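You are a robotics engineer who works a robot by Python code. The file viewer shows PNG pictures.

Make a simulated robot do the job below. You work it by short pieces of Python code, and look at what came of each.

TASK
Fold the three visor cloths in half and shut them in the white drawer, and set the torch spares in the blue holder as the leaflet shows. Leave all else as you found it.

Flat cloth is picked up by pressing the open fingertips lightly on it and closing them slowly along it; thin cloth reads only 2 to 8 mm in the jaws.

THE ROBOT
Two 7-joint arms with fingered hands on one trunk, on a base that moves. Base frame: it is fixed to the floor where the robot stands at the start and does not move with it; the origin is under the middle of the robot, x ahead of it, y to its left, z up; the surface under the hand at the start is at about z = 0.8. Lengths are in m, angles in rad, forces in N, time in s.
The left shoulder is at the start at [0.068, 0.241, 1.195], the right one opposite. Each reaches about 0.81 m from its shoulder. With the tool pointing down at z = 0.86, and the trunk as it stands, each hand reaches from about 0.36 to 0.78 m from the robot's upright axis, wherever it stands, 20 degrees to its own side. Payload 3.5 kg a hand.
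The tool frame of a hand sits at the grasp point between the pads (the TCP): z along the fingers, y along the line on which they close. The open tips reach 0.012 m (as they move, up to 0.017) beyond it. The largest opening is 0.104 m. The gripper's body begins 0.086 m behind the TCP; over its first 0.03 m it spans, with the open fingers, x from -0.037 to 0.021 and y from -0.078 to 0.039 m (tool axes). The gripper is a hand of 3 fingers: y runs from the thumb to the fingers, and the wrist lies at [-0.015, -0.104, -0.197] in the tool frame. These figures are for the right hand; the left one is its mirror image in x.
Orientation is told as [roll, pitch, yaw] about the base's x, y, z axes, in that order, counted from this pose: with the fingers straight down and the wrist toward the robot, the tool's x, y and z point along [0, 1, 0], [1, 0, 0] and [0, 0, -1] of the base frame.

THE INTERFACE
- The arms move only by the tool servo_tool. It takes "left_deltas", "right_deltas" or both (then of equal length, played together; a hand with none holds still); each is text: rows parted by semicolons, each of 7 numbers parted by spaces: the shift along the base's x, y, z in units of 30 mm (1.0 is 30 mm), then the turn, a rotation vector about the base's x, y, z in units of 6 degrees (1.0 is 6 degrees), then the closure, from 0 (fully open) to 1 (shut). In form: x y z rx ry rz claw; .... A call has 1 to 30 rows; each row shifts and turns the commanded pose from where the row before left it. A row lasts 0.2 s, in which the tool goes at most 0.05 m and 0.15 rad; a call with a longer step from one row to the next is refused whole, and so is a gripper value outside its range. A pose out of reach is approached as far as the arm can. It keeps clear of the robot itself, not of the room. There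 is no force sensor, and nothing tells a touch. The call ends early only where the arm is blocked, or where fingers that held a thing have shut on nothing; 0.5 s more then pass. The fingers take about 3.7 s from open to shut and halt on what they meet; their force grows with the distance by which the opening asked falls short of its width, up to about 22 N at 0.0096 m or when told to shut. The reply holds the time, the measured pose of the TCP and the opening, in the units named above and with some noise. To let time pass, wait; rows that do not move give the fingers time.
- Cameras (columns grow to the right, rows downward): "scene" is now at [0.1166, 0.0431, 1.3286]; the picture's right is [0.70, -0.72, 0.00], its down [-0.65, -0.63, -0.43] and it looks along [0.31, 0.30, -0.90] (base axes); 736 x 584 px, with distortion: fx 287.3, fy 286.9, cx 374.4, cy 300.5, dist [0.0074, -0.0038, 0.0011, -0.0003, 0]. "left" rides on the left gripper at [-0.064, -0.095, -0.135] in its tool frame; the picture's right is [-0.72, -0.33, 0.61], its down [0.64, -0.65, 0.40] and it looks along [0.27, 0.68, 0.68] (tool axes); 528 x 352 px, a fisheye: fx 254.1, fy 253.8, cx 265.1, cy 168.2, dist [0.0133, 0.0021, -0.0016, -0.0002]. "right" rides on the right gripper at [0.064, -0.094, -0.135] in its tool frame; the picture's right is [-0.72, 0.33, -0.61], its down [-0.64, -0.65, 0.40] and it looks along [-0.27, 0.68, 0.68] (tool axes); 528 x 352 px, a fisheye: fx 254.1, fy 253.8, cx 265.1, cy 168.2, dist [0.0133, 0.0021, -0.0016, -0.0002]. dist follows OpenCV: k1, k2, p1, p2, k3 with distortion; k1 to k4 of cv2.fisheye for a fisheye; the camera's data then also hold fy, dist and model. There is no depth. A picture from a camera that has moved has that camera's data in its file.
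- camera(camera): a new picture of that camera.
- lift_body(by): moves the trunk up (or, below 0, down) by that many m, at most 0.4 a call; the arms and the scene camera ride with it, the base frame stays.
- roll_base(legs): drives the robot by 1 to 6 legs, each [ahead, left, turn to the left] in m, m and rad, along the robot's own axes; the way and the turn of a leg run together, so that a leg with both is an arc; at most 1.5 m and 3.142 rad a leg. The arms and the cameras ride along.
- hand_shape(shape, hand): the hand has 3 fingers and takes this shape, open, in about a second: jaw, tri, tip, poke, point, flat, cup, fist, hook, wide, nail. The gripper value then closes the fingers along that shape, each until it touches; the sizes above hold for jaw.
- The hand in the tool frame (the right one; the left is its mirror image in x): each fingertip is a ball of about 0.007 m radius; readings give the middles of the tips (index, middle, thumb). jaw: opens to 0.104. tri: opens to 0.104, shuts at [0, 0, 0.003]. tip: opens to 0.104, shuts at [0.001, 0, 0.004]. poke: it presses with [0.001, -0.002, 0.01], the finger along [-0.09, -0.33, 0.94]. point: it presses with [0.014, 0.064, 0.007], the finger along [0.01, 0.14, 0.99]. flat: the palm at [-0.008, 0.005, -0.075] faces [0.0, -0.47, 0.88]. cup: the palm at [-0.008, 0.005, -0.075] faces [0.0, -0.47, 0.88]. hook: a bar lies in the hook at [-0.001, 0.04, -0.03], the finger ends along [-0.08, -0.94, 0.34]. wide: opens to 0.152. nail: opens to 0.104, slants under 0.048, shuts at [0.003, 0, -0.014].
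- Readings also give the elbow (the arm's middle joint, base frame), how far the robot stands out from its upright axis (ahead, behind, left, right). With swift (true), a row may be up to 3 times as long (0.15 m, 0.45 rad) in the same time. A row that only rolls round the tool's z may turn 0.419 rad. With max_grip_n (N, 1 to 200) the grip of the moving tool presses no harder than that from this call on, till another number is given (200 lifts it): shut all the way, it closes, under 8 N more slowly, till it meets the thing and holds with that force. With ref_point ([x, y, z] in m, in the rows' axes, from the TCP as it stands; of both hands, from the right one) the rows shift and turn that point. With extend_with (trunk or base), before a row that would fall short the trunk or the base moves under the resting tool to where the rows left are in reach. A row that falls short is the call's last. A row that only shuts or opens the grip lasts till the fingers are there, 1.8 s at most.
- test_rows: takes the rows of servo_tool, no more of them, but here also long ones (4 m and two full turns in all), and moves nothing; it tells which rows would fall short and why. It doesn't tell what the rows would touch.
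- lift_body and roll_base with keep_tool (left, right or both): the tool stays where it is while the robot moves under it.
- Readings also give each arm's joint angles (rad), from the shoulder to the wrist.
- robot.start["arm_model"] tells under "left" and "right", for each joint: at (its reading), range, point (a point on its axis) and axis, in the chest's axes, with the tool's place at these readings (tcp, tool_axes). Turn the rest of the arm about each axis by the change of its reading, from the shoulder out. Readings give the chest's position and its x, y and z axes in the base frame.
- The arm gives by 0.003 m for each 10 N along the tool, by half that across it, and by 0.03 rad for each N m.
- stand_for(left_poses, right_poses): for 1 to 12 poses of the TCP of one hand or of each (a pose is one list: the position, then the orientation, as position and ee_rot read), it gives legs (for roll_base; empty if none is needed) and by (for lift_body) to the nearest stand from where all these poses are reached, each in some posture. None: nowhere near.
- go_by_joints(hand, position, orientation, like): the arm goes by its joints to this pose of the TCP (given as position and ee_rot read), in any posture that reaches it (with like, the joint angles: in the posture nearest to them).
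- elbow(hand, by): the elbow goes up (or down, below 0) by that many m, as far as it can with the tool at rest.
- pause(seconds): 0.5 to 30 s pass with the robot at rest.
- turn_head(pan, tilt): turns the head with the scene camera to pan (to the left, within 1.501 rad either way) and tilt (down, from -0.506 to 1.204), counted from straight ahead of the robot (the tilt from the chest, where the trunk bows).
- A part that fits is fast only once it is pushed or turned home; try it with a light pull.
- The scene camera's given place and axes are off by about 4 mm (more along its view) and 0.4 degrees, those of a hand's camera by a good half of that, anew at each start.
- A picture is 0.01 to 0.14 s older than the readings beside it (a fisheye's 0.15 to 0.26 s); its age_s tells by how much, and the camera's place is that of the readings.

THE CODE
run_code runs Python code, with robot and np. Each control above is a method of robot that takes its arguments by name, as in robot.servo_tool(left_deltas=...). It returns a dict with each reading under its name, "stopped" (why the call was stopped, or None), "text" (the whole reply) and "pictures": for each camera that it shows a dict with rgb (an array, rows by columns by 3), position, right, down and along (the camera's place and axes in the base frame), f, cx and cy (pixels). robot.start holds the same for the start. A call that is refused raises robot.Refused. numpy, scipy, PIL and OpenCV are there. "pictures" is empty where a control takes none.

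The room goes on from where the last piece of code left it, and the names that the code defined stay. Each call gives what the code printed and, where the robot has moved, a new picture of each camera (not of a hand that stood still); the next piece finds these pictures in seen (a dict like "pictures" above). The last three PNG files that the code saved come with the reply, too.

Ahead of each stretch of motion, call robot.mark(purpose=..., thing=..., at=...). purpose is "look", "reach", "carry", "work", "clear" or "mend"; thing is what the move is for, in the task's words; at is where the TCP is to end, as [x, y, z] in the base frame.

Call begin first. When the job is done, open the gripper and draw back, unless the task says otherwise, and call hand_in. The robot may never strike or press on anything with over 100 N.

Request:
begin()

```text
The code runs in /workdir/runs/start0.
t: 0.0
left_position: [0.3285, 0.3229, 0.8391]
left_ee_rot: [0.0, 0.0, 0.002]
left_width: 0.1035
left_shape: jaw
left_fingertips: [[-0.0067, 0.0578, 0.0031], [0.0114, 0.0585, 0.004], [0.0008, -0.0594, 0.0018]]
left_joint angles: [-0.435, 0.663, 0.211, 2.484, 0.442, -1.25, 0.421]
left_elbow: [-0.034, 0.431, 0.983]
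right_position: [0.5629, -0.0684, 0.908]
right_ee_rot: [0.0, 0.0, 0.0]
right_width: 0.1035
right_shape: jaw
right_fingertips: [[0.006, 0.0576, 0.003], [-0.0109, 0.059, 0.0039], [-0.0001, -0.0589, 0.002]]
right_joint angles: [1.114, 0.34, -1.087, 1.681, 0.452, -1.541, 1.047]
right_elbow: [0.319, -0.317, 1.042]
trunk travel left (down, up): [-0.291, 0.463]
robot x, y, heading: [0.001, -0.0026, -0.0]
stands out: [0.64, 0.24, 0.5, 0.39]
chest position: [0.0483, 0.0, 1.1974]
chest axes: [[0.9909, 0.0, -0.1343], [0.0, 1.0, 0.0], [0.1343, 0.0, 0.9909]]
head pan, tilt: [0.773, 1.126]
at 0 s; pictures: scene, right, left
```

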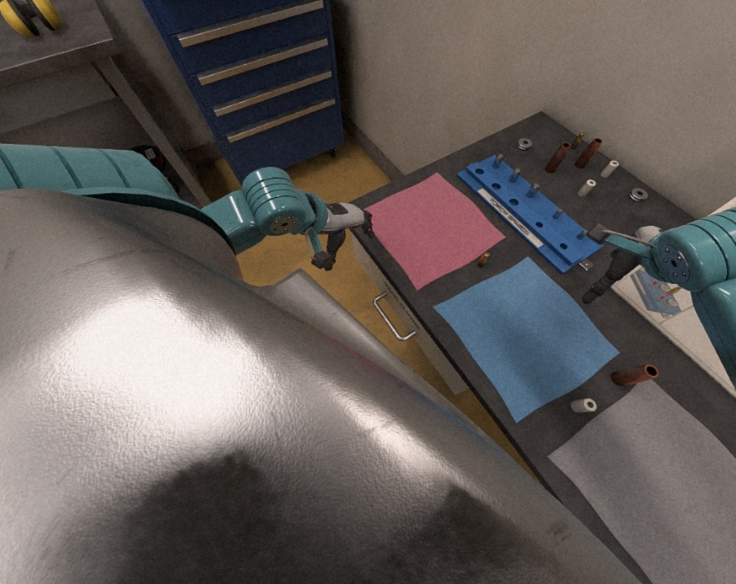

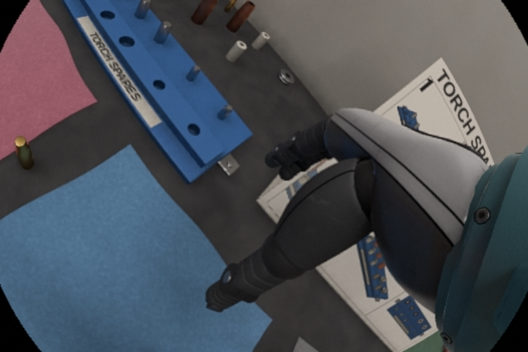

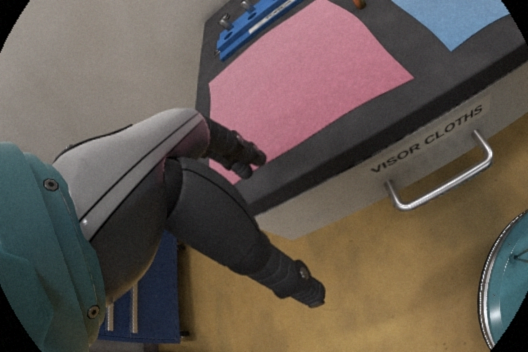

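```python
import numpy as np, cv2, json
from PIL import Image
print(robot.start.keys())
for k,v in robot.start['pictures'].items():
    print(k,{a:(b if a!='rgb' else b.shape) for a,b in v.items()})
print(robot.start['arm_model'])
robot.mark(purpose="look", thing="table", at=[0.5629,-0.0684,0.908])
r=robot.turn_head(pan=0.0,tilt=0.85)
print(r['text'])
print(r.keys())
```

```text
dict_keys(['stopped', 'text', 't', 'left_position', 'left_ee_rot', 'left_width', 'left_shape', 'left_fingertips', 'left_joint angles', 'left_elbow', 'right_position', 'right_ee_rot', 'right_width', 'right_shape', 'right_fingertips', 'right_joint angles', 'right_elbow', 'trunk travel left (down, up)', 'robot x, y, heading', 'stands out', 'chest position', 'chest axes', 'head pan, tilt', 'pictures', 'arm_model'])
scene {'position': array([0.1166, 0.0431, 1.3286]), 'right': array([ 0.6979, -0.7162,  0.    ]), 'down': array([-0.6464, -0.6299, -0.4305]), 'along': array([ 0.3083,  0.3004, -0.9026]), 'f': 287.3, 'cx': 374.4, 'cy': 300.5, 'fy': 286.9, 'dist': array([ 0.0074, -0.0038,  0.0011, -0.0003,  0.    ]), 'model': 'radial', 'age_s': 0.053, 'rgb': (584, 736, 3)}
right {'position': array([ 0.4686, -0.0052,  1.0436]), 'right': array([ 0.3268, -0.7192,  0.6132]), 'down': array([-0.6531, -0.6409, -0.4035]), 'along': array([ 0.6831, -0.2686, -0.679 ]), 'f': 254.1, 'cx': 265.1, 'cy': 168.2, 'fy': 253.8, 'dist': array([ 0.0133,  0.0021, -0.0016, -0.0002]), 'model': 'fisheye', 'age_s': 0.223, 'rgb': (352, 528, 3)}
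left {'position': array([0.2347, 0.2577, 0.9744]), 'right': array([-0.3258, -0.7194, -0.6134]), 'down': array([-0.6535,  0.6402, -0.4039]), 'along': array([ 0.6833,  0.2693, -0.6787]), 'f': 254.1, 'cx': 265.1, 'cy': 168.2, 'fy': 253.8, 'dist': array([ 0.0133,  0.0021, -0.0016, -0.0002]), 'model': 'fisheye', 'age_s': 0.179, 'rgb': (352, 528, 3)}
{'left': {'at': [-0.43476, 0.66305, 0.21066, 2.48413, 0.44104, -1.25, 0.42062], 'range': [[-1.15192, 2.96706], [-0.40143, 2.56563], [-2.56563, 2.56563], [0.03491, 2.51327], [-2.86234, 2.86234], [-2.00713, 2.00713], [-3.00197, 3.00197]], 'point': [[0.02, 0.1735, 0.0], [0.02, 0.2405, 0.0], [-0.01, 0.2962, -0.0647], [-0.0531, 0.4309, -0.2241], [0.0372, 0.411, -0.209], [0.1958, 0.3378, -0.136], [0.2345, 0.3379, -0.1751]], 'axis': [[0.0, -1.0, 0.0], [0.907, 0.0, -0.4212], [0.3319, -0.6156, 0.7148], [-0.064, -0.7707, -0.634], [-0.8379, 0.3866, -0.3854], [-0.2892, -0.9132, -0.2872], [-0.7036, -0.0007, 0.7106]], 'slides': [False, False, False, False, False, False, False], 'tcp': [0.3258, 0.3229, -0.3175], 'tool_axes': [[-0.001, 1.0, -0.0001], [0.9909, 0.001, 0.1343], [0.1343, 0.0001, -0.9909]]}, 'right': {'at': [1.11335, 0.34121, -1.08647, 1.68023, 0.45221, -1.54165, 1.04685], 'range': [[-1.15192, 2.96706], [-0.40143, 2.56563], [-2.56563, 2.56563], [0.03491, 2.51327], [-2.86234, 2.86234], [-2.00713, 2.00713], [-3.00197, 3.00197]], 'point': [[0.02, -0.1735, 0.0], [0.02, -0.2405, 0.0], [0.0965, -0.2708, -0.0377], [0.2885, -0.3175, -0.1173], [0.3477, -0.2473, -0.0988], [0.4189, -0.0835, -0.0362], [0.4576, -0.0835, -0.0753]], 'axis': [[0.0, -1.0, 0.0], [-0.4416, 0.0, -0.8972], [0.8455, -0.3346, -0.4162], [0.251, -0.4388, 0.8628], [0.3762, 0.8655, 0.3307], [0.6155, -0.5002, 0.609], [0.7032, -0.0003, -0.711]], 'slides': [False, False, False, False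, False, False, False], 'tcp': [0.5488, -0.0684, -0.2177], 'tool_axes': [[0.0001, 1.0, -0.0003], [0.991, 0.0, 0.1337], [0.1337, -0.0003, -0.991]]}}
t: 1.5
left_position: [0.3285, 0.3229, 0.8391]
left_ee_rot: [0.0, 0.0, 0.002]
left_width: 0.1035
left_shape: jaw
left_fingertips: [[-0.0067, 0.0578, 0.0031], [0.0114, 0.0585, 0.004], [0.0008, -0.0594, 0.0018]]
left_joint angles: [-0.435, 0.663, 0.211, 2.484, 0.442, -1.25, 0.421]
left_elbow: [-0.034, 0.431, 0.983]
right_position: [0.5629, -0.0684, 0.908]
right_ee_rot: [0.0, 0.0, 0.0]
right_width: 0.1035
right_shape: jaw
right_fingertips: [[0.006, 0.0576, 0.003], [-0.0109, 0.059, 0.0039], [-0.0001, -0.0589, 0.002]]
right_joint angles: [1.114, 0.34, -1.087, 1.681, 0.452, -1.541, 1.047]
right_elbow: [0.319, -0.317, 1.042]
trunk travel left (down, up): [-0.291, 0.463]
robot x, y, heading: [0.001, -0.0026, -0.0]
stands out: [0.64, 0.24, 0.5, 0.39]
chest position: [0.0483, 0.0, 1.1974]
chest axes: [[0.9909, 0.0, -0.1343], [0.0, 1.0, 0.0], [0.1343, 0.0, 0.9909]]
head pan, tilt: [0.0, 0.848]
dict_keys(['stopped', 'text', 't', 'left_position', 'left_ee_rot', 'left_width', 'left_shape', 'left_fingertips', 'left_joint angles', 'left_elbow', 'right_position', 'right_ee_rot', 'right_width', 'right_shape', 'right_fingertips', 'right_joint angles', 'right_elbow', 'trunk travel left (down, up)', 'robot x, y, heading', 'stands out', 'chest position', 'chest axes', 'head pan, tilt', 'pictures'])
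at 2 s; pictures: scene
```

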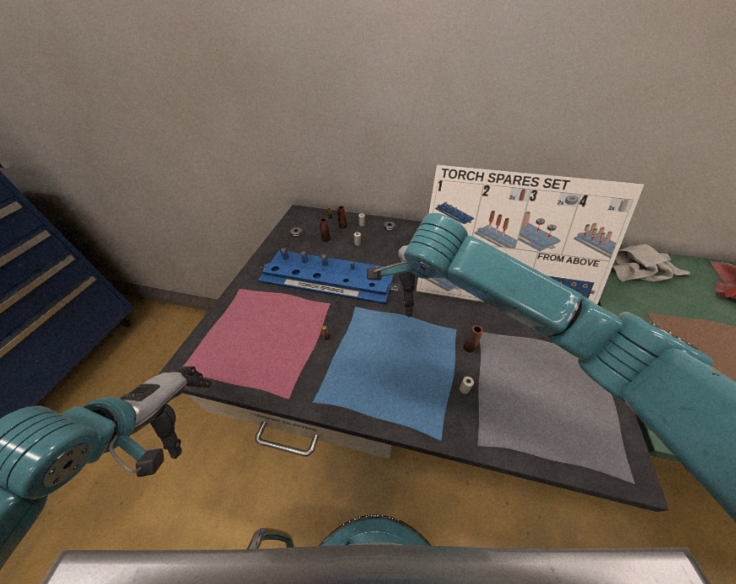

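```python
from scipy.spatial.transform import Rotation as Rot
def ray(p,u,v):
    K=np.array([[p['f'],0,p['cx']],[0,p['fy'],p['cy']],[0,0,1.]])
    pt=np.array([[[u,v]]],float)
    if p['model']=='fisheye':
        n=cv2.fisheye.undistortPoints(pt,K,np.array(p['dist'],float))[0,0]
    else:
        n=cv2.undistortPoints(pt,K,np.array(p['dist'],float))[0,0]
    d=n[0]*np.array(p['right'])+n[1]*np.array(p['down'])+np.array(p['along'])
    return d/np.linalg.norm(d)
def bp(p,u,v,z):
    d=ray(p,u,v); o=np.array(p['position'])
    return o+d*(z-o[2])/d[2]
def proj(p,X):
    X=np.atleast_2d(np.array(X,float))
    D=X-np.array(p['position'])
    C=np.stack([D@np.array(p['right']),D@np.array(p['down']),D@np.array(p['along'])],1)
    K=np.array([[p['f'],0,p['cx']],[0,p['fy'],p['cy']],[0,0,1.]])
    if p['model']=='fisheye':
        r=np.hypot(C[:,0],C[:,1]); th=np.arctan2(r,C[:,2]); k=p['dist']
        td=th*(1+k[0]*th**2+k[1]*th**4+k[2]*th**6+k[3]*th**8)
        s=td/np.maximum(r,1e-9)
        return np.stack([p['f']*C[:,0]*s+p['cx'],p['fy']*C[:,1]*s+p['cy']],1)
    uv,_=cv2.projectPoints(C.reshape(-1,1,3),np.zeros(3),np.zeros(3),K,np.array(p['dist'],float))
    return uv.reshape(-1,2)
def tri(obs):
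    A=np.zeros((3,3));b=np.zeros(3)
    for p,u,v in obs:
        d=ray(p,u,v);M=np.eye(3)-np.outer(d,d);A+=M;b+=M@np.array(p['position'])
    X=np.linalg.solve(A,b)
    return X,[np.round(proj(p,X)[0]-[u,v],1) for p,u,v in obs]
def zoom(p,x0,y0,x1,y1,s,name,grid=0,pts=None,gain=1.0):
    im=p['rgb'] if isinstance(p,dict) else p
    c=im[y0:y1,x0:x1].astype(np.float32)*gain
    c=np.clip(cv2.resize(c,None,fx=s,fy=s,interpolation=cv2.INTER_CUBIC),0,255).astype(np.uint8).copy()
    if grid:
        for x in range((x0//grid+1)*grid,x1,grid):
            X=int((x-x0+0.5)*s); cv2.line(c,(X,0),(X,8),(255,255,0),1); cv2.putText(c,str(x),(X-12,20),0,0.4,(255,255,0),1)
        for y in range((y0//grid+1)*grid,y1,grid):
            Y=int((y-y0+0.5)*s); cv2.line(c,(0,Y),(8,Y),(255,255,0),1); cv2.putText(c,str(y),(10,Y+4),0,0.4,(255,255,0),1)
    if pts is not None:
        for q in pts:
            cv2.drawMarker(c,(int(round((q[0]-x0+0.5)*s-0.5)),int(round((q[1]-y0+0.5)*s-0.5))),(0,255,0),cv2.MARKER_CROSS,9,1)
    Image.fromarray(c).save(name)
def avg(cam,n=6):
    ps=[robot.camera(camera=cam)['pictures'][cam] for i in range(n)]
    p=dict(ps[-1]); p['rgb']=np.mean([q['rgb'].astype(np.float32) for q in ps],0).round().astype(np.uint8)
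    return p
S0=robot.start['pictures']
A=avg('scene')
print({a:b for a,b in A.items() if a!='rgb'})
zoom(A,400,150,660,320,5,'a.png')
zoom(A,240,190,430,350,6,'b.png',grid=20,gain=1.3)
```

```text
{'position': array([ 1.5140e-01, -1.0000e-04,  1.3483e+00]), 'right': array([-4.e-04, -1.e+00,  0.e+00]), 'down': array([-7.504e-01,  3.000e-04, -6.610e-01]), 'along': array([ 6.610e-01, -2.000e-04, -7.504e-01]), 'f': 287.3, 'cx': 374.4, 'cy': 300.5, 'fy': 286.9, 'dist': array([ 0.0074, -0.0038,  0.0011, -0.0003,  0.    ]), 'model': 'radial', 'age_s': 0.029}
at 2 s; pictures: a.png, b.png
```

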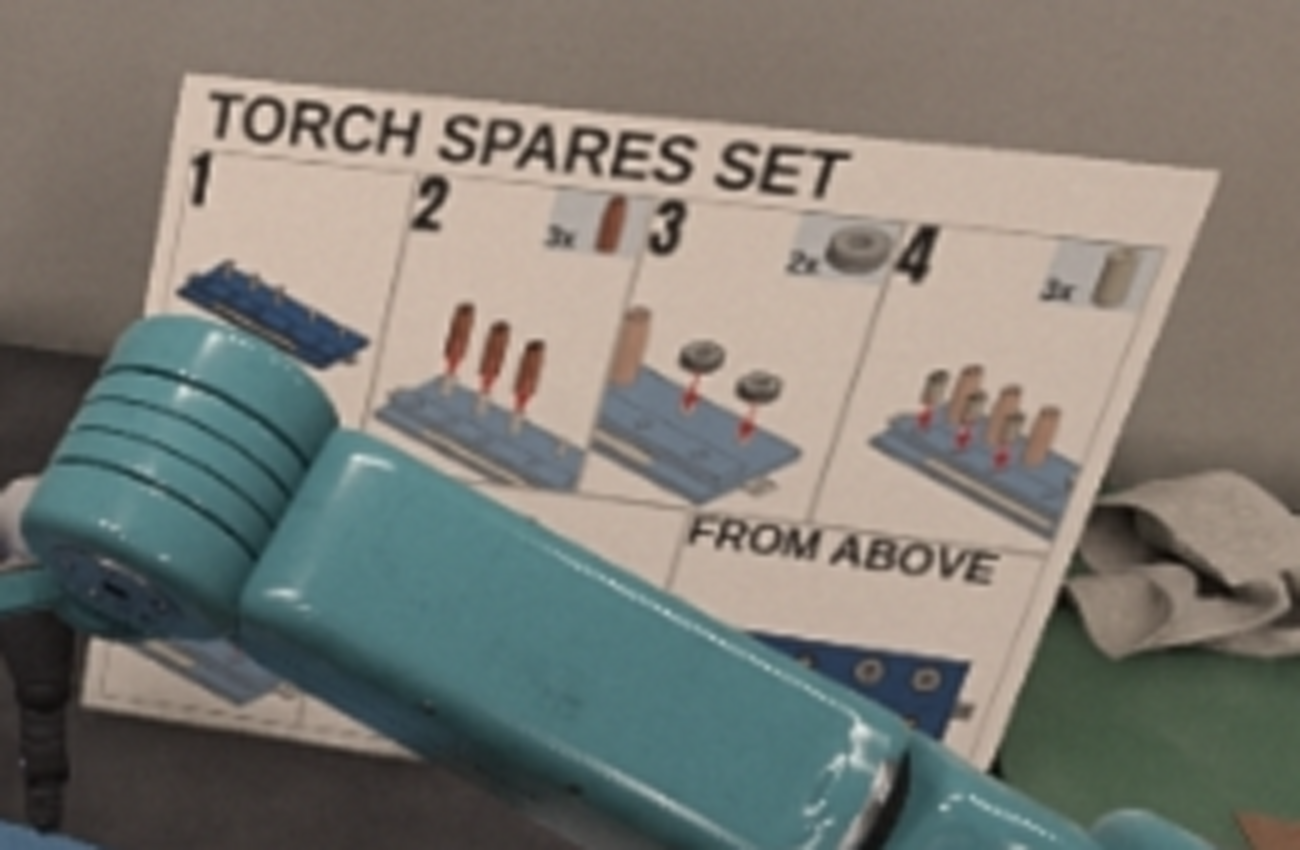

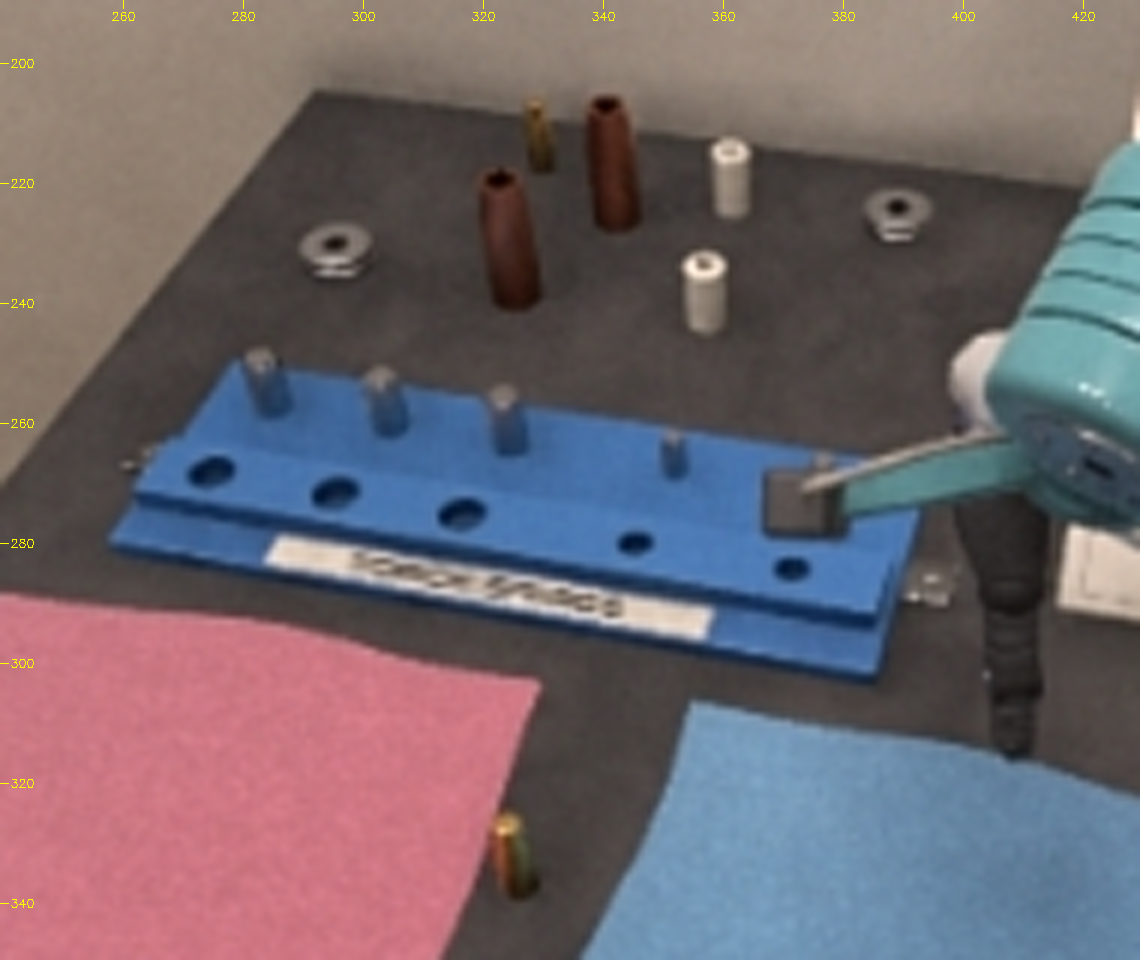

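```python
zoom(A,160,270,470,470,4,'a.png',grid=20,gain=1.2)
zoom(A,430,300,690,530,4,'b.png',grid=20,gain=1.2)
zoom(S0['scene'],340,90,736,460,3,'c.png',grid=20,gain=1.3)
```

```text
at 2 s; pictures: a.png, b.png, c.png
```

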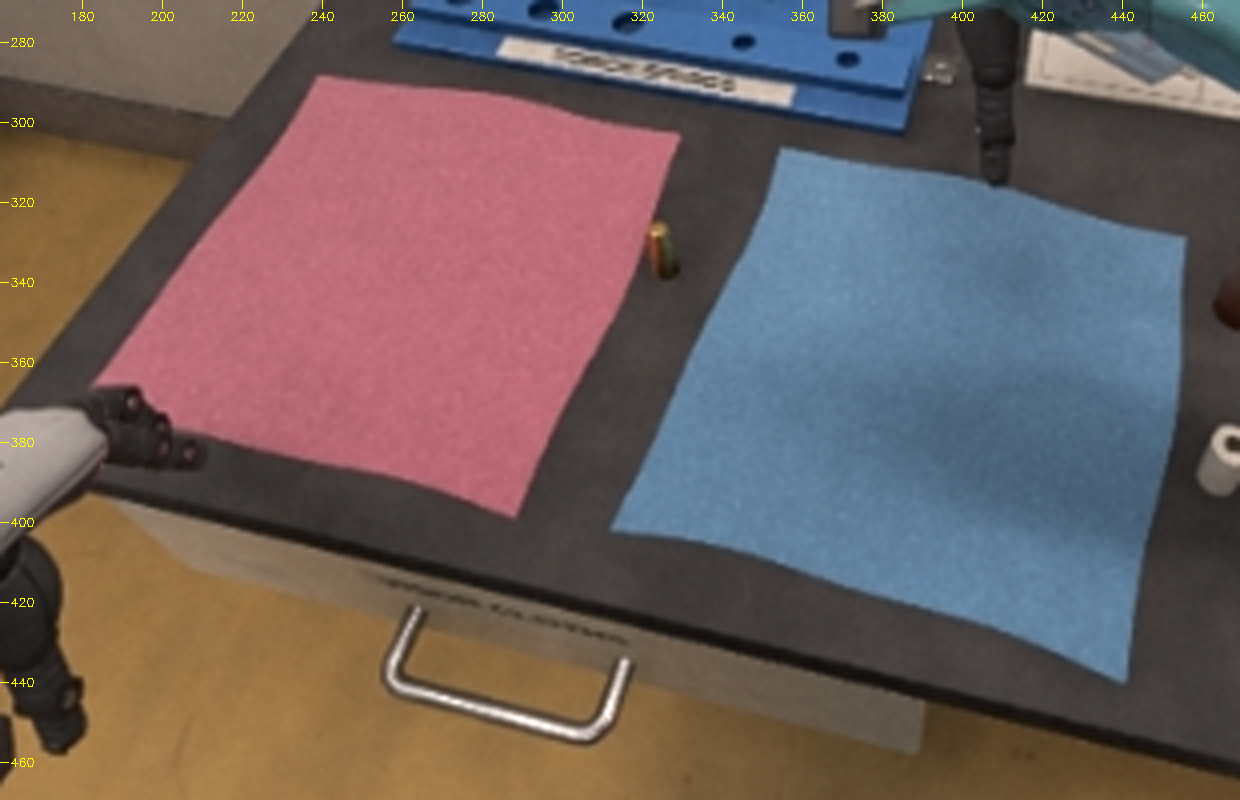

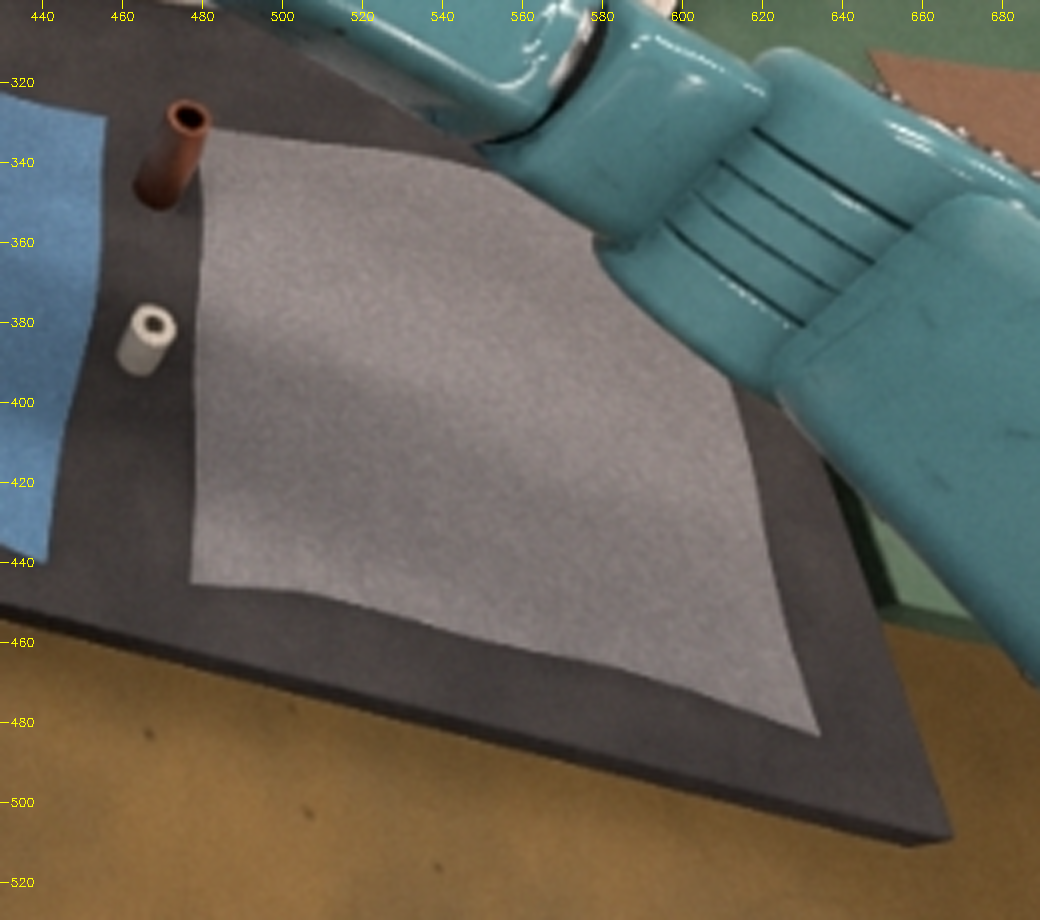

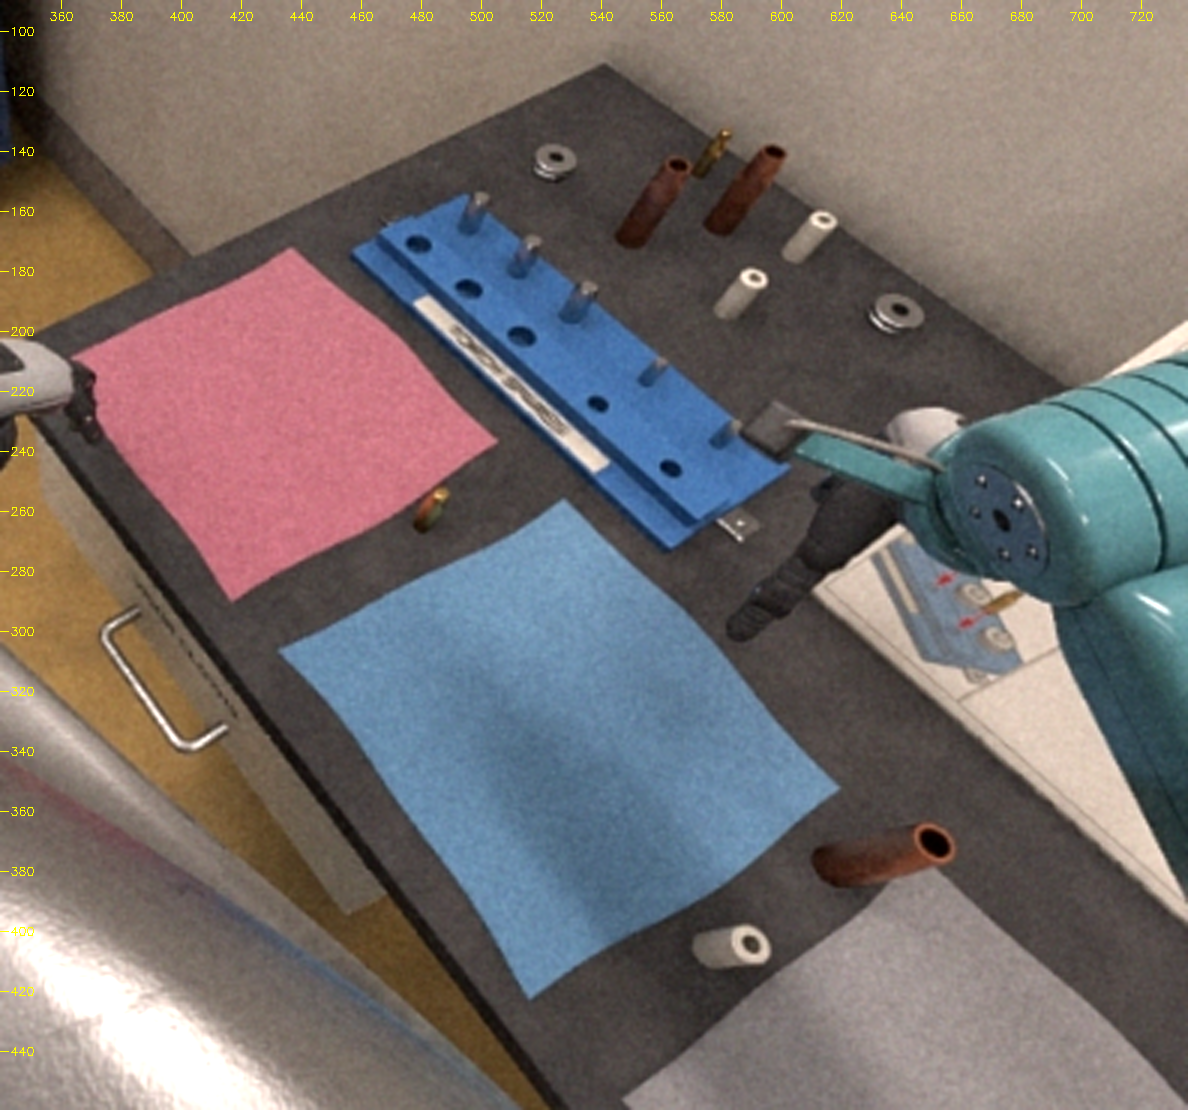

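```python
R0=avg('right'); L0=avg('left')
zoom(R0,0,0,528,352,2.5,'a.png',grid=20,gain=1.4)
zoom(L0,0,0,528,352,2.5,'b.png',grid=20,gain=1.4)
S=S0['scene']
print('pink FR',tri([(A,329.5,302.5),(S,505,236),(R0,97,101)]))
print('blue FL',tri([(A,354.5,306),(S,527.5,255.5),(R0,131,144)]))
print('blue FR',tri([(A,456,328.5),(S,619.5,352),(R0,272,320)]))
print('pink NR',tri([(A,288.5,399),(S,417,289.5),(L0,414,78)]))
print('blue NL',tri([(A,312,402),(S,432.5,306),(L0,451,51)]))
for n,uv in dict(pFL=(238.5,288),pFR=(329.5,302.5),pNR=(288.5,399),pNL=(180,369),bFL=(354.5,306),bFR=(456,328.5),bNR=(441,440),bNL=(312,402),gFL=(481,331),gNL=(477,445),gNR=(634.5,483.5),tNR=(668,508),tFL=(292,204.5),tN1=(200,394),tN2=(430,449)).items():
    print(n,bp(A,*uv,0.8).round(4))
```

```text
pink FR (array([0.61908526, 0.11474838, 0.80357006]), [array([-1.2,  1.7]), array([1.8, 1. ]), array([ 1.2, -3.7])])
blue FL (array([0.60681639, 0.05020789, 0.80532889]), [array([-0.6,  1.5]), array([1.9, 1. ]), array([-0.1, -4. ])])
blue FR (array([ 0.53020123, -0.18081926,  0.8177052 ]), [array([-1.6,  1.4]), array([3.1, 0.4]), array([ 0.4, -0.7])])
pink NR (array([0.37330738, 0.16789145, 0.80445784]), [array([-1.4,  1.6]), array([1.1, 1.8]), array([-4.9, -2.2])])
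blue NL (array([0.36664803, 0.12164333, 0.80496824]), [array([-1.4,  1.9]), array([1.2, 1.7]), array([-4.7, -2.4])])
pFL [0.6788 0.3586 0.8   ]
pFR [0.6277 0.1132 0.8   ]
pNR [0.3783 0.1673 0.8   ]
pNL [0.4434 0.4071 0.8   ]
bFL [0.616  0.0495 0.8   ]
bFR [ 0.5469 -0.1912  0.8   ]
bNR [ 0.3036 -0.1186  0.8   ]
bNL [0.3723 0.1206 0.8   ]
gFL [ 0.5398 -0.2479  0.8   ]
gNL [ 0.2955 -0.1806  0.8   ]
gNR [ 0.2381 -0.423   0.8   ]
tNR [ 0.2055 -0.4559  0.8   ]
tFL [1.0964 0.2964 0.8   ]
tN1 [0.389  0.3435 0.8   ]
tN2 [ 0.289  -0.0971  0.8   ]
at 2 s; pictures: a.png, b.png
```

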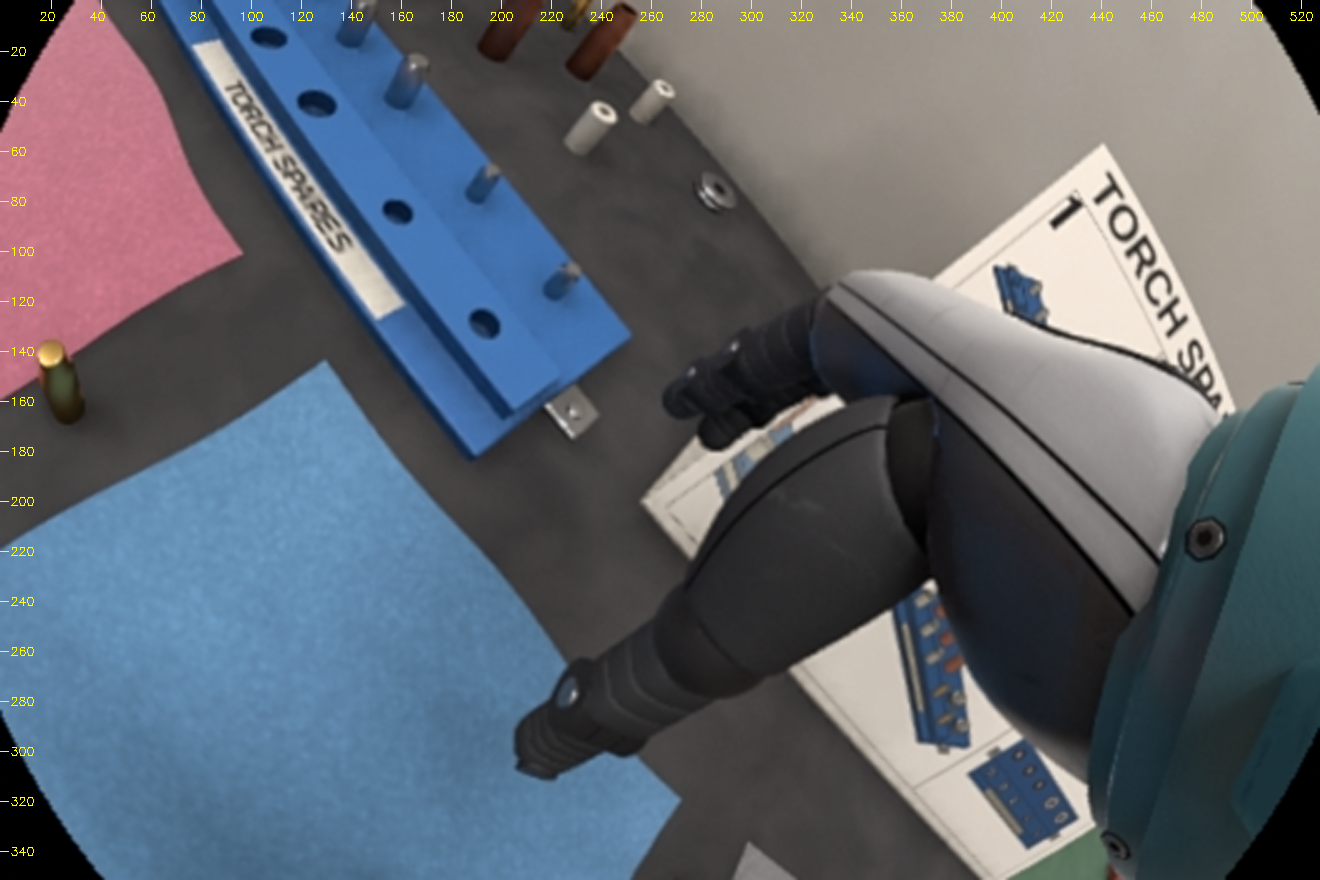

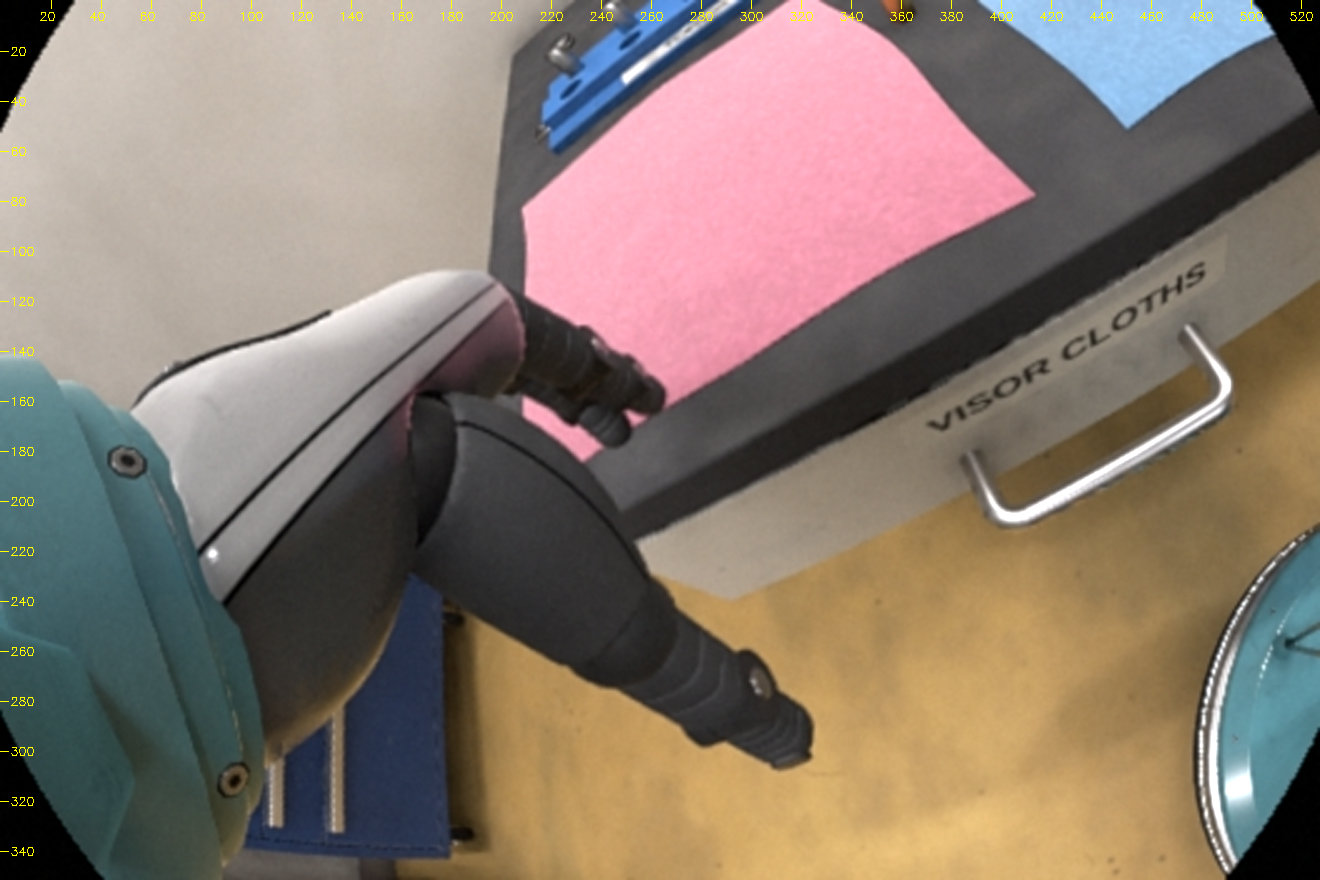

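```python
print('h1',tri([(A,258.5,439),(S,375,301),(L0,403,206)]))
print('h2',tri([(A,306.5,452),(S,402,338),(L0,490,160)]))
print('hroot1',tri([(A,264,421.5),(S,386,292.5),(L0,386.5,181.5)]))
print('hroot2',tri([(A,316,434.5),(S,415,332),(L0,474.5,131)]))
print('drawer BL',tri([(A,206,411),(L0,292,239)]))
print('drawer BR',tri([(A,389,457.5),(S,455,394)]))
robot.mark(purpose="look", thing="floor around the table", at=[0.5629,-0.0684,0.908])
robot.turn_head(pan=1.5,tilt=0.55); PL=avg('scene',3)
robot.turn_head(pan=-1.5,tilt=0.55); PR=avg('scene',3)
Image.fromarray(PL['rgb']).save('a.png')
```

```text
h1 (array([0.32878358, 0.24415522, 0.70658431]), [array([-1.8,  1.6]), array([1.1, 1.2]), array([-2.5, -2. ])])
h2 (array([0.30241259, 0.13836736, 0.70834876]), [array([-1. ,  2.3]), array([-0.3,  1.1]), array([-3.8, -4.7])])
hroot1 (array([0.36451642, 0.24149951, 0.70536477]), [array([-1.4,  1.5]), array([1.1, 1.1]), array([-2.6, -1.4])])
hroot2 (array([0.33622735, 0.12502809, 0.70711252]), [array([-1.4,  2.1]), array([1., 1.]), array([-2.8, -2.3])])
drawer BL (array([0.40523842, 0.39709937, 0.66017682]), [array([0.8, 1. ]), array([-2.1, -0.5])])
drawer BR (array([ 0.329342  , -0.03457268,  0.56883198]), [array([-0.5, -0.6]), array([0.1, 0.7])])
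at 7 s; pictures: scene, a.png
```

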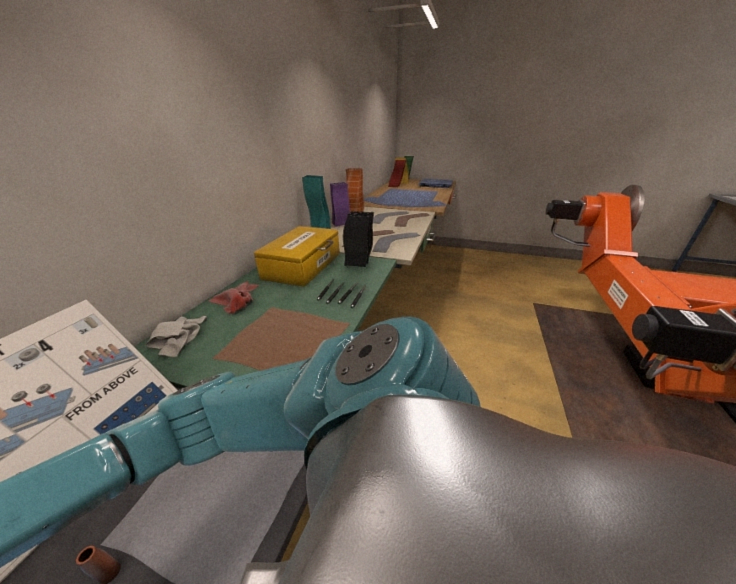

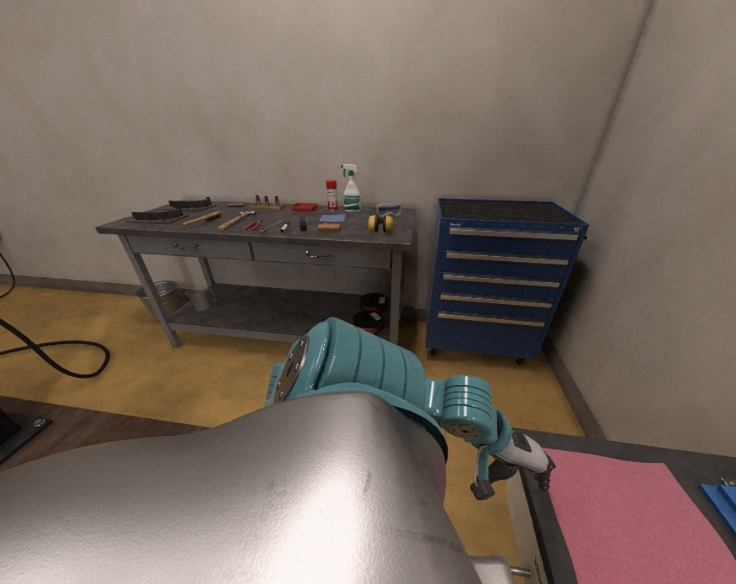

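```python
TH=np.radians(-12.8)
U=np.array([np.cos(TH),np.sin(TH),0]);V=np.array([-np.sin(TH),np.cos(TH),0]);Z=np.array([0,0,1.])
def T(X): X=np.array(X); return np.array([X@U,X@V,X[2]]).round(4)
def B(u,v,z): return u*U+v*V+z*Z
for n,(p,uv) in dict(mat1=(PR,(535,303)),mat2=(PR,(570,436)),orange=(PR,(655,397)),orange2=(PR,(625,352)),mat3=(PL,(200,427)),mat4=(PL,(0,400)),blackbase=(PL,(52,420)),cab1=(PL,(432,358)),cab2=(PL,(522,364)),bench1=(PL,(178,347)),wall=(PL,(590,437))).items():
    print(n,T(bp(p,*uv,0)))
zt=0.803
for n,uv in dict(pFL=(238.5,288),pFR=(329.5,302.5),pNR=(288.5,399),pNL=(180,369),bFL=(354.5,306),bFR=(456,328.5),bNR=(441,440),bNL=(312,402),gFL=(481,331),gNL=(477,445),gNR=(634.5,483.5),tNR=(668,508),tFL=(292,204.5),tN1=(200,394),tN2=(430,449),
   roll1=(295.5,232),roll2=(389,226),noz1=(325,238.5),noz2=(342,225.5),noz3=(469,346),w1=(357,243),w2=(361.5,224),w3=(463.5,389),tip1=(329.7,217),tip2=(326,336.5),hNL=(258,281),hNR=(385.5,303),peg1=(284.5,257),peg5=(376,274),leafL=(416,291.5)).items():
    print(n,T(bp(A,*uv,zt)))
for X in ([0.32878358, 0.24415522, 0.70658431],[0.30241259, 0.13836736, 0.70834876],[0.36451642, 0.24149951, 0.70536477],[0.33622735, 0.12502809, 0.70711252],[0.40523842, 0.39709937, 0.66017682]): print(T(X))
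print(T(bp(A,389,457.5,0.65)),T(bp(A,390,445,0.72)))
print(T(bp(L0,478,300,0.25)),T(bp(L0,478,300,0.1)),T(bp(A,375,516,0.25)),T(bp(A,375,516,0.1)))
```

```text
mat1 [-0.6481 -2.5939  0.    ]
mat2 [-0.6063 -1.228   0.    ]
orange [-1.152  -1.6552  0.    ]
orange2 [-1.1476 -2.0646  0.    ]
mat3 [-1.0015  0.9105  0.    ]
mat4 [-2.275   0.8966  0.    ]
blackbase [-1.8261  0.8302  0.    ]
cab1 [0.227  1.6291 0.    ]
cab2 [0.8227 1.662  0.    ]
bench1 [-1.5838  1.4732  0.    ]
wall [1.0186 1.1591 0.    ]
pFL [0.5801 0.4975 0.803 ]
pFR [0.5846 0.2483 0.803 ]
pNR [0.3309 0.2458 0.803 ]
pNL [0.3411 0.4927 0.803 ]
bFL [0.5873 0.1839 0.803 ]
bFR [ 0.5734 -0.0648  0.803 ]
bNR [ 0.3214 -0.0479  0.803 ]
bNL [0.3353 0.1992 0.803 ]
gFL [ 0.579  -0.1213  0.803 ]
gNL [ 0.3272 -0.1098  0.803 ]
gNR [ 0.325  -0.3576  0.803 ]
tNR [ 0.3006 -0.3967  0.803 ]
tFL [0.9988 0.5293 0.803 ]
tN1 [0.3023 0.419  0.803 ]
tN2 [ 0.3025 -0.0303  0.803 ]
roll1 [0.8458 0.4508 0.803 ]
roll2 [0.9448 0.1652 0.803 ]
noz1 [0.8341 0.3474 0.803 ]
noz2 [0.9134 0.3163 0.803 ]
noz3 [ 0.5313 -0.0946  0.803 ]
w1 [0.8342 0.244  0.803 ]
w2 [0.9359 0.256  0.803 ]
w3 [ 0.4266 -0.0848  0.803 ]
tip1 [0.9522 0.3718 0.803 ]
tip2 [0.4851 0.223  0.803 ]
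hNL [0.6153 0.4603 0.803 ]
hNR [0.6141 0.1107 0.803 ]
peg1 [0.7234 0.433  0.803 ]
peg5 [0.712 0.157 0.803]
leafL [0.6705 0.0411 0.803 ]
[0.2665 0.3109 0.7066]
[0.2642 0.2019 0.7083]
[0.302  0.3163 0.7054]
[0.3002 0.1964 0.7071]
[0.3072 0.477  0.6602]
[0.3091 0.0374 0.65  ] [0.3156 0.0393 0.72  ]
[0.0918 0.2287 0.25  ] [0.0753 0.2132 0.1   ] [0.2345 0.0512 0.25  ] [0.2464 0.0536 0.1   ]
at 7 s; pictures: none, as the robot has not moved
```

```python
R0M=np.array([[0,1,0],[1,0,0],[0,0,-1.]]).T   # columns: tool x,y,z
def Rtool(rpy): return Rot.from_euler('xyz',rpy).as_matrix()@R0M
def rpy_of(R): return Rot.from_matrix(R@R0M.T).as_euler('xyz')
def pose(u,v,z,yaw=0,pitch=0,roll=0): return list(B(u,v,z))+[np.radians(roll),np.radians(pitch),TH+np.radians(yaw)]
def sf(L=None,R=None):
    kw={}
    if L: kw['left_poses']=L
    if R: kw['right_poses']=R
    try:
        r=robot.stand_for(**kw); print(r['text'][:400])
    except robot.Refused as e: print('ref',e)
sf([pose(0.459,0.47,0.81)],[pose(0.459,0.272,0.81)])
sf([pose(0.9522,0.3718,0.82),pose(0.8458,0.4508,0.81),pose(0.72,0.43,0.87)],[pose(0.9448,0.165,0.81),pose(0.936,0.256,0.82),pose(0.43,-0.085,0.82),pose(0.72,0.3,0.88)])
sf([pose(0.9522,0.3718,0.82)])
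sf(None,[pose(0.9448,0.165,0.81)])
```

```text
legs: [[0.075, 0.075, 0.0]]
by: 0.0
legs: None
by: None
legs: [[0.225, 0.3, 0.0], [0.0, 0.0, -1.047]]
by: -0.1
legs: [[0.15, 0.0, 0.0], [0.0, 0.0, 1.047]]
by: -0.1
at 7 s; pictures: scene
```

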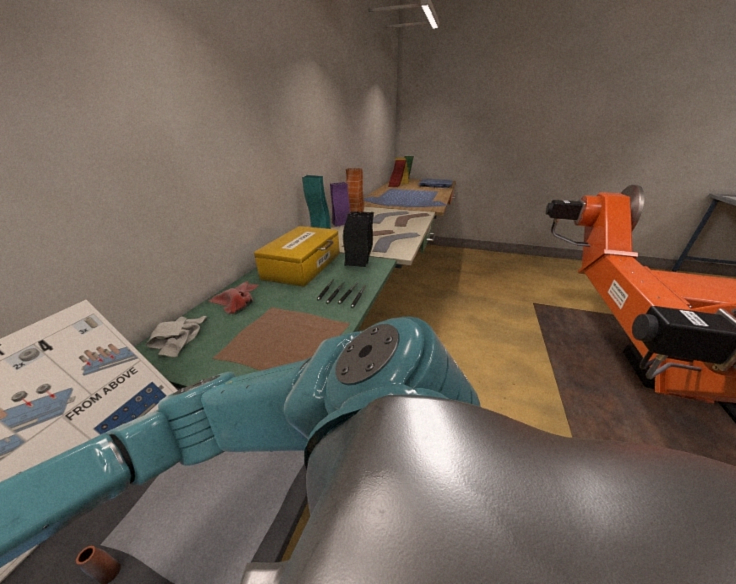

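```python
from scipy.optimize import least_squares
AM=robot.start['arm_model']
def fk(h,q,pts=False):
    m=AM[h]; R=np.eye(3); t=np.zeros(3); P=[]
    for i in range(7):
        a=np.array(m['axis'][i]);a=a/np.linalg.norm(a);p=np.array(m['point'][i])
        P.append(R@p+t)
        Ri=Rot.from_rotvec(a*(q[i]-m['at'][i])).as_matrix()
        t=R@(p-Ri@p)+t; R=R@Ri
    X=R@np.array(m['tcp'])+t; Rt=R@np.array(m['tool_axes']).T
    return (X,Rt,P) if pts else (X,Rt)
def chest_at(u,v,hd,cx=0.0473,cz=1.1974,pitch=0.1347):
    Rz=Rot.from_euler('z',TH+np.radians(hd)).as_matrix()
    return B(u,v,0)+Rz@np.array([cx,0,cz]), Rz@Rot.from_euler('y',pitch).as_matrix()
def ik(h,ch,ps,q0=None,R=None):
    c,Rc=ch; X=Rc.T@(np.array(ps[:3])-c); Rt=Rc.T@(Rtool(ps[3:]) if R is None else R)
    rg=np.array(AM[h]['range']); lo=rg[:,0]+0.04; hi=rg[:,1]-0.04
    q0=np.clip(np.array(AM[h]['at']) if q0 is None else q0,lo+1e-3,hi-1e-3)
    def f(q):
        x,r=fk(h,q); return np.r_[(x-X)*10,Rot.from_matrix(r@Rt.T).as_rotvec(),0.003*(q-q0)]
    s=least_squares(f,q0,bounds=(lo,hi),max_nfev=60)
    e=f(s.x); return s.x,round(np.linalg.norm(e[:3])*100,1),round(np.degrees(np.linalg.norm(e[3:6])),1)
def wristd(h,ch,ps):
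    c,Rc=ch; sg=1 if h=='left' else -1
    w=np.array(ps[:3])+Rtool(ps[3:])@np.array([0.015*sg,-0.104,-0.197])
    return round(np.linalg.norm(w-(c+Rc@np.array([0.02,0.2405*sg,0]))),3)
for h in ('left','right'):
    print(max(np.linalg.norm(fk(h,[0,0.3,0,e,0,0,0],True)[2][5]-np.array(AM[h]['point'][1])) for e in np.linspace(0.03,1,30)))
print([round(np.linalg.norm(fk('left',[0,0.3,0,e,0,0,0],True)[2][5]-np.array(AM['left']['point'][1])),3) for e in np.linspace(0.03,2.5,12)])
for bu,bv in [(-0.2,0.3),(-0.17,0.3),(-0.15,0.3),(-0.17,0.26)]:
    ch=chest_at(bu,bv,0); print(bu,bv)
    for h,ps in [('left',pose(0.459,0.47,0.81)),('right',pose(0.459,0.272,0.81)),('left',pose(0.455,0.167,0.81)),('right',pose(0.448,-0.03,0.81)),('left',pose(0.1,0.36,0.68)),('right',pose(0.1,0.16,0.68)),('left',pose(0.25,0.36,0.68)),('left',pose(0.265,0.26,0.707,0,-45)),('left',pose(0.02,0.26,0.707,0,-45)),('right',pose(0.02,0.26,0.707,0,-45))]:
        q,e,a=ik(h,ch,ps); print('  ',h,T(ps[:3]),wristd(h,ch,ps),q.round(2),e,a)
```

```text
0.5829775721093315
0.58284020611591
[np.float64(0.581), np.float64(0.583), np.float64(0.577), np.float64(0.564), np.float64(0.545), np.float64(0.518), np.float64(0.485), np.float64(0.445), np.float64(0.4), np.float64(0.351), np.float64(0.296), np.float64(0.238)]
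-0.2 0.3
   left [0.459 0.47  0.81 ] 0.526 [ 0.84  0.05 -0.3   1.1   0.07 -1.14  0.27] 0.0 0.0
   right [0.459 0.272 0.81 ] 0.559 [ 1.17 -0.02 -1.14  0.78  0.41 -1.01  0.88] 0.0 0.0
   left [0.455 0.167 0.81 ] 0.631 [ 1.28 -0.36 -1.57  0.42  0.56 -0.67  1.23] 17.8 13.2
   right [ 0.448 -0.03   0.81 ] 0.523 [ 0.98  0.63 -0.85  1.12  0.75 -0.9   0.37] 0.0 0.0
   left [0.1  0.36 0.68] 0.381 [-0.32 -0.03 -0.56  1.92 -0.62 -0.99  0.62] 0.0 0.0
   right [0.1  0.16 0.68] 0.353 [ 0.43  0.72 -1.47  2.04 -0.29 -1.31  1.57] 0.0 0.0
   left [0.25 0.36 0.68] 0.454 [ 0.15 -0.09 -0.46  1.56 -0.39 -1.04  0.54] 0.0 0.0
   left [0.265 0.26  0.707] 0.532 [ 0.19 -0.15 -0.9   1.04 -1.73 -0.92  1.94] 0.0 0.0
   left [0.02  0.26  0.707] 0.502 [-0.65 -0.36 -0.46  1.26  0.21  0.92 -0.69] 0.0 0.0
   right [0.02  0.26  0.707] 0.465 [ 0.35  0.21 -2.09  1.49 -1.16 -1.95  2.03] 0.0 0.0
-0.17 0.3
   left [0.459 0.47  0.81 ] 0.498 [ 0.72  0.07 -0.3   1.3   0.06 -1.22  0.29] 0.0 0.0
   right [0.459 0.272 0.81 ] 0.533 [ 1.11  0.07 -1.16  1.04  0.37 -1.13  0.98] 0.0 0.0
   left [0.455 0.167 0.81 ] 0.608 [ 1.28 -0.36 -1.57  0.5   0.58 -0.82  1.23] 9.4 8.3
   right [ 0.448 -0.03   0.81 ] 0.496 [ 0.94  0.75 -0.92  1.31  0.74 -0.91  0.51] 0.0 0.0
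   left [0.1  0.36 0.68] 0.372 [-0.42 -0.02 -0.57  1.96 -0.68 -0.95  0.65] 0.0 0.0
   right [0.1  0.16 0.68] 0.344 [ 0.4   0.73 -1.53  2.08 -0.36 -1.35  1.62] 0.0 0.0
   left [0.25 0.36 0.68] 0.436 [ 0.05 -0.07 -0.48  1.65 -0.43 -1.05  0.55] 0.0 0.0
   left [0.265 0.26  0.707] 0.522 [ 0.08 -0.15 -0.85  1.12 -1.83 -0.9   1.93] 0.0 0.0
   left [0.02  0.26  0.707] 0.507 [-0.7  -0.36 -0.46  1.23  0.16  1.   -0.65] 0.0 0.0
   right [0.02  0.26  0.707] 0.47 [ 0.26  0.21 -2.06  1.47 -1.24 -1.96  2.02] 0.0 0.0
-0.15 0.3
   left [0.459 0.47  0.81 ] 0.48 [ 0.66  0.09 -0.31  1.41  0.06 -1.27  0.3 ] 0.0 0.0
   right [0.459 0.272 0.81 ] 0.516 [ 1.08  0.12 -1.17  1.17  0.34 -1.2   1.02] 0.0 0.0
   left [0.455 0.167 0.81 ] 0.593 [ 1.28 -0.36 -1.57  0.56  0.57 -0.92  1.25] 5.3 5.1
   right [ 0.448 -0.03   0.81 ] 0.478 [ 0.9   0.81 -0.93  1.42  0.72 -0.92  0.58] 0.0 0.0
   left [0.1  0.36 0.68] 0.367 [-0.48 -0.01 -0.58  1.98 -0.72 -0.92  0.68] 0.0 0.0
   right [0.1  0.16 0.68] 0.338 [ 0.38  0.74 -1.57  2.1  -0.41 -1.38  1.65] 0.0 0.0
   left [0.25 0.36 0.68] 0.425 [-0.01 -0.07 -0.5   1.71 -0.45 -1.05  0.56] 0.0 0.0
   left [0.265 0.26  0.707] 0.516 [-0.01 -0.18 -0.78  1.16 -1.96 -0.86  1.95] 0.0 0.0
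   left [0.02  0.26  0.707] 0.511 [-0.73 -0.36 -0.45  1.21  0.13  1.05 -0.63] 0.0 0.0
   right [0.02  0.26  0.707] 0.474 [ 0.2   0.21 -2.05  1.44 -1.29 -1.97  2.02] 0.0 0.0
-0.17 0.26
   left [0.459 0.47  0.81 ] 0.495 [ 0.71  0.15 -0.27  1.31  0.14 -1.21  0.23] 0.0 0.0
   right [0.459 0.272 0.81 ] 0.549 [ 1.14 -0.06 -1.18  0.89  0.35 -1.11  1.  ] 0.0 0.0
   left [0.455 0.167 0.81 ] 0.585 [ 1.3  -0.36 -1.56  0.44  0.67 -0.9   1.12] 1.7 1.6
   right [ 0.448 -0.03   0.81 ] 0.489 [ 0.97  0.71 -1.    1.35  0.67 -0.95  0.64] 0.0 0.0
   left [0.1  0.36 0.68] 0.356 [-0.46  0.03 -0.47  2.03 -0.56 -0.91  0.56] 0.0 0.0
   right [0.1  0.16 0.68] 0.356 [ 0.43  0.6  -1.56  2.03 -0.35 -1.44  1.61] 0.0 0.0
   left [0.25 0.36 0.68] 0.423 [ 0.03  0.   -0.42  1.72 -0.33 -1.04  0.49] 0.0 0.0
   left [0.265 0.26  0.707] 0.503 [-0.17 -0.36 -0.3   1.26  0.5   0.52 -0.85] 0.0 0.0
   left [0.02  0.26  0.707] 0.487 [-0.78 -0.35 -0.34  1.36  0.02  0.92 -0.5 ] 0.0 0.0
   right [0.02  0.26  0.707] 0.487 [ 0.26  0.08 -2.08  1.36 -1.18 -1.97  2.01] 0.0 0.0
at 7 s; pictures: none, as the robot has not moved
```

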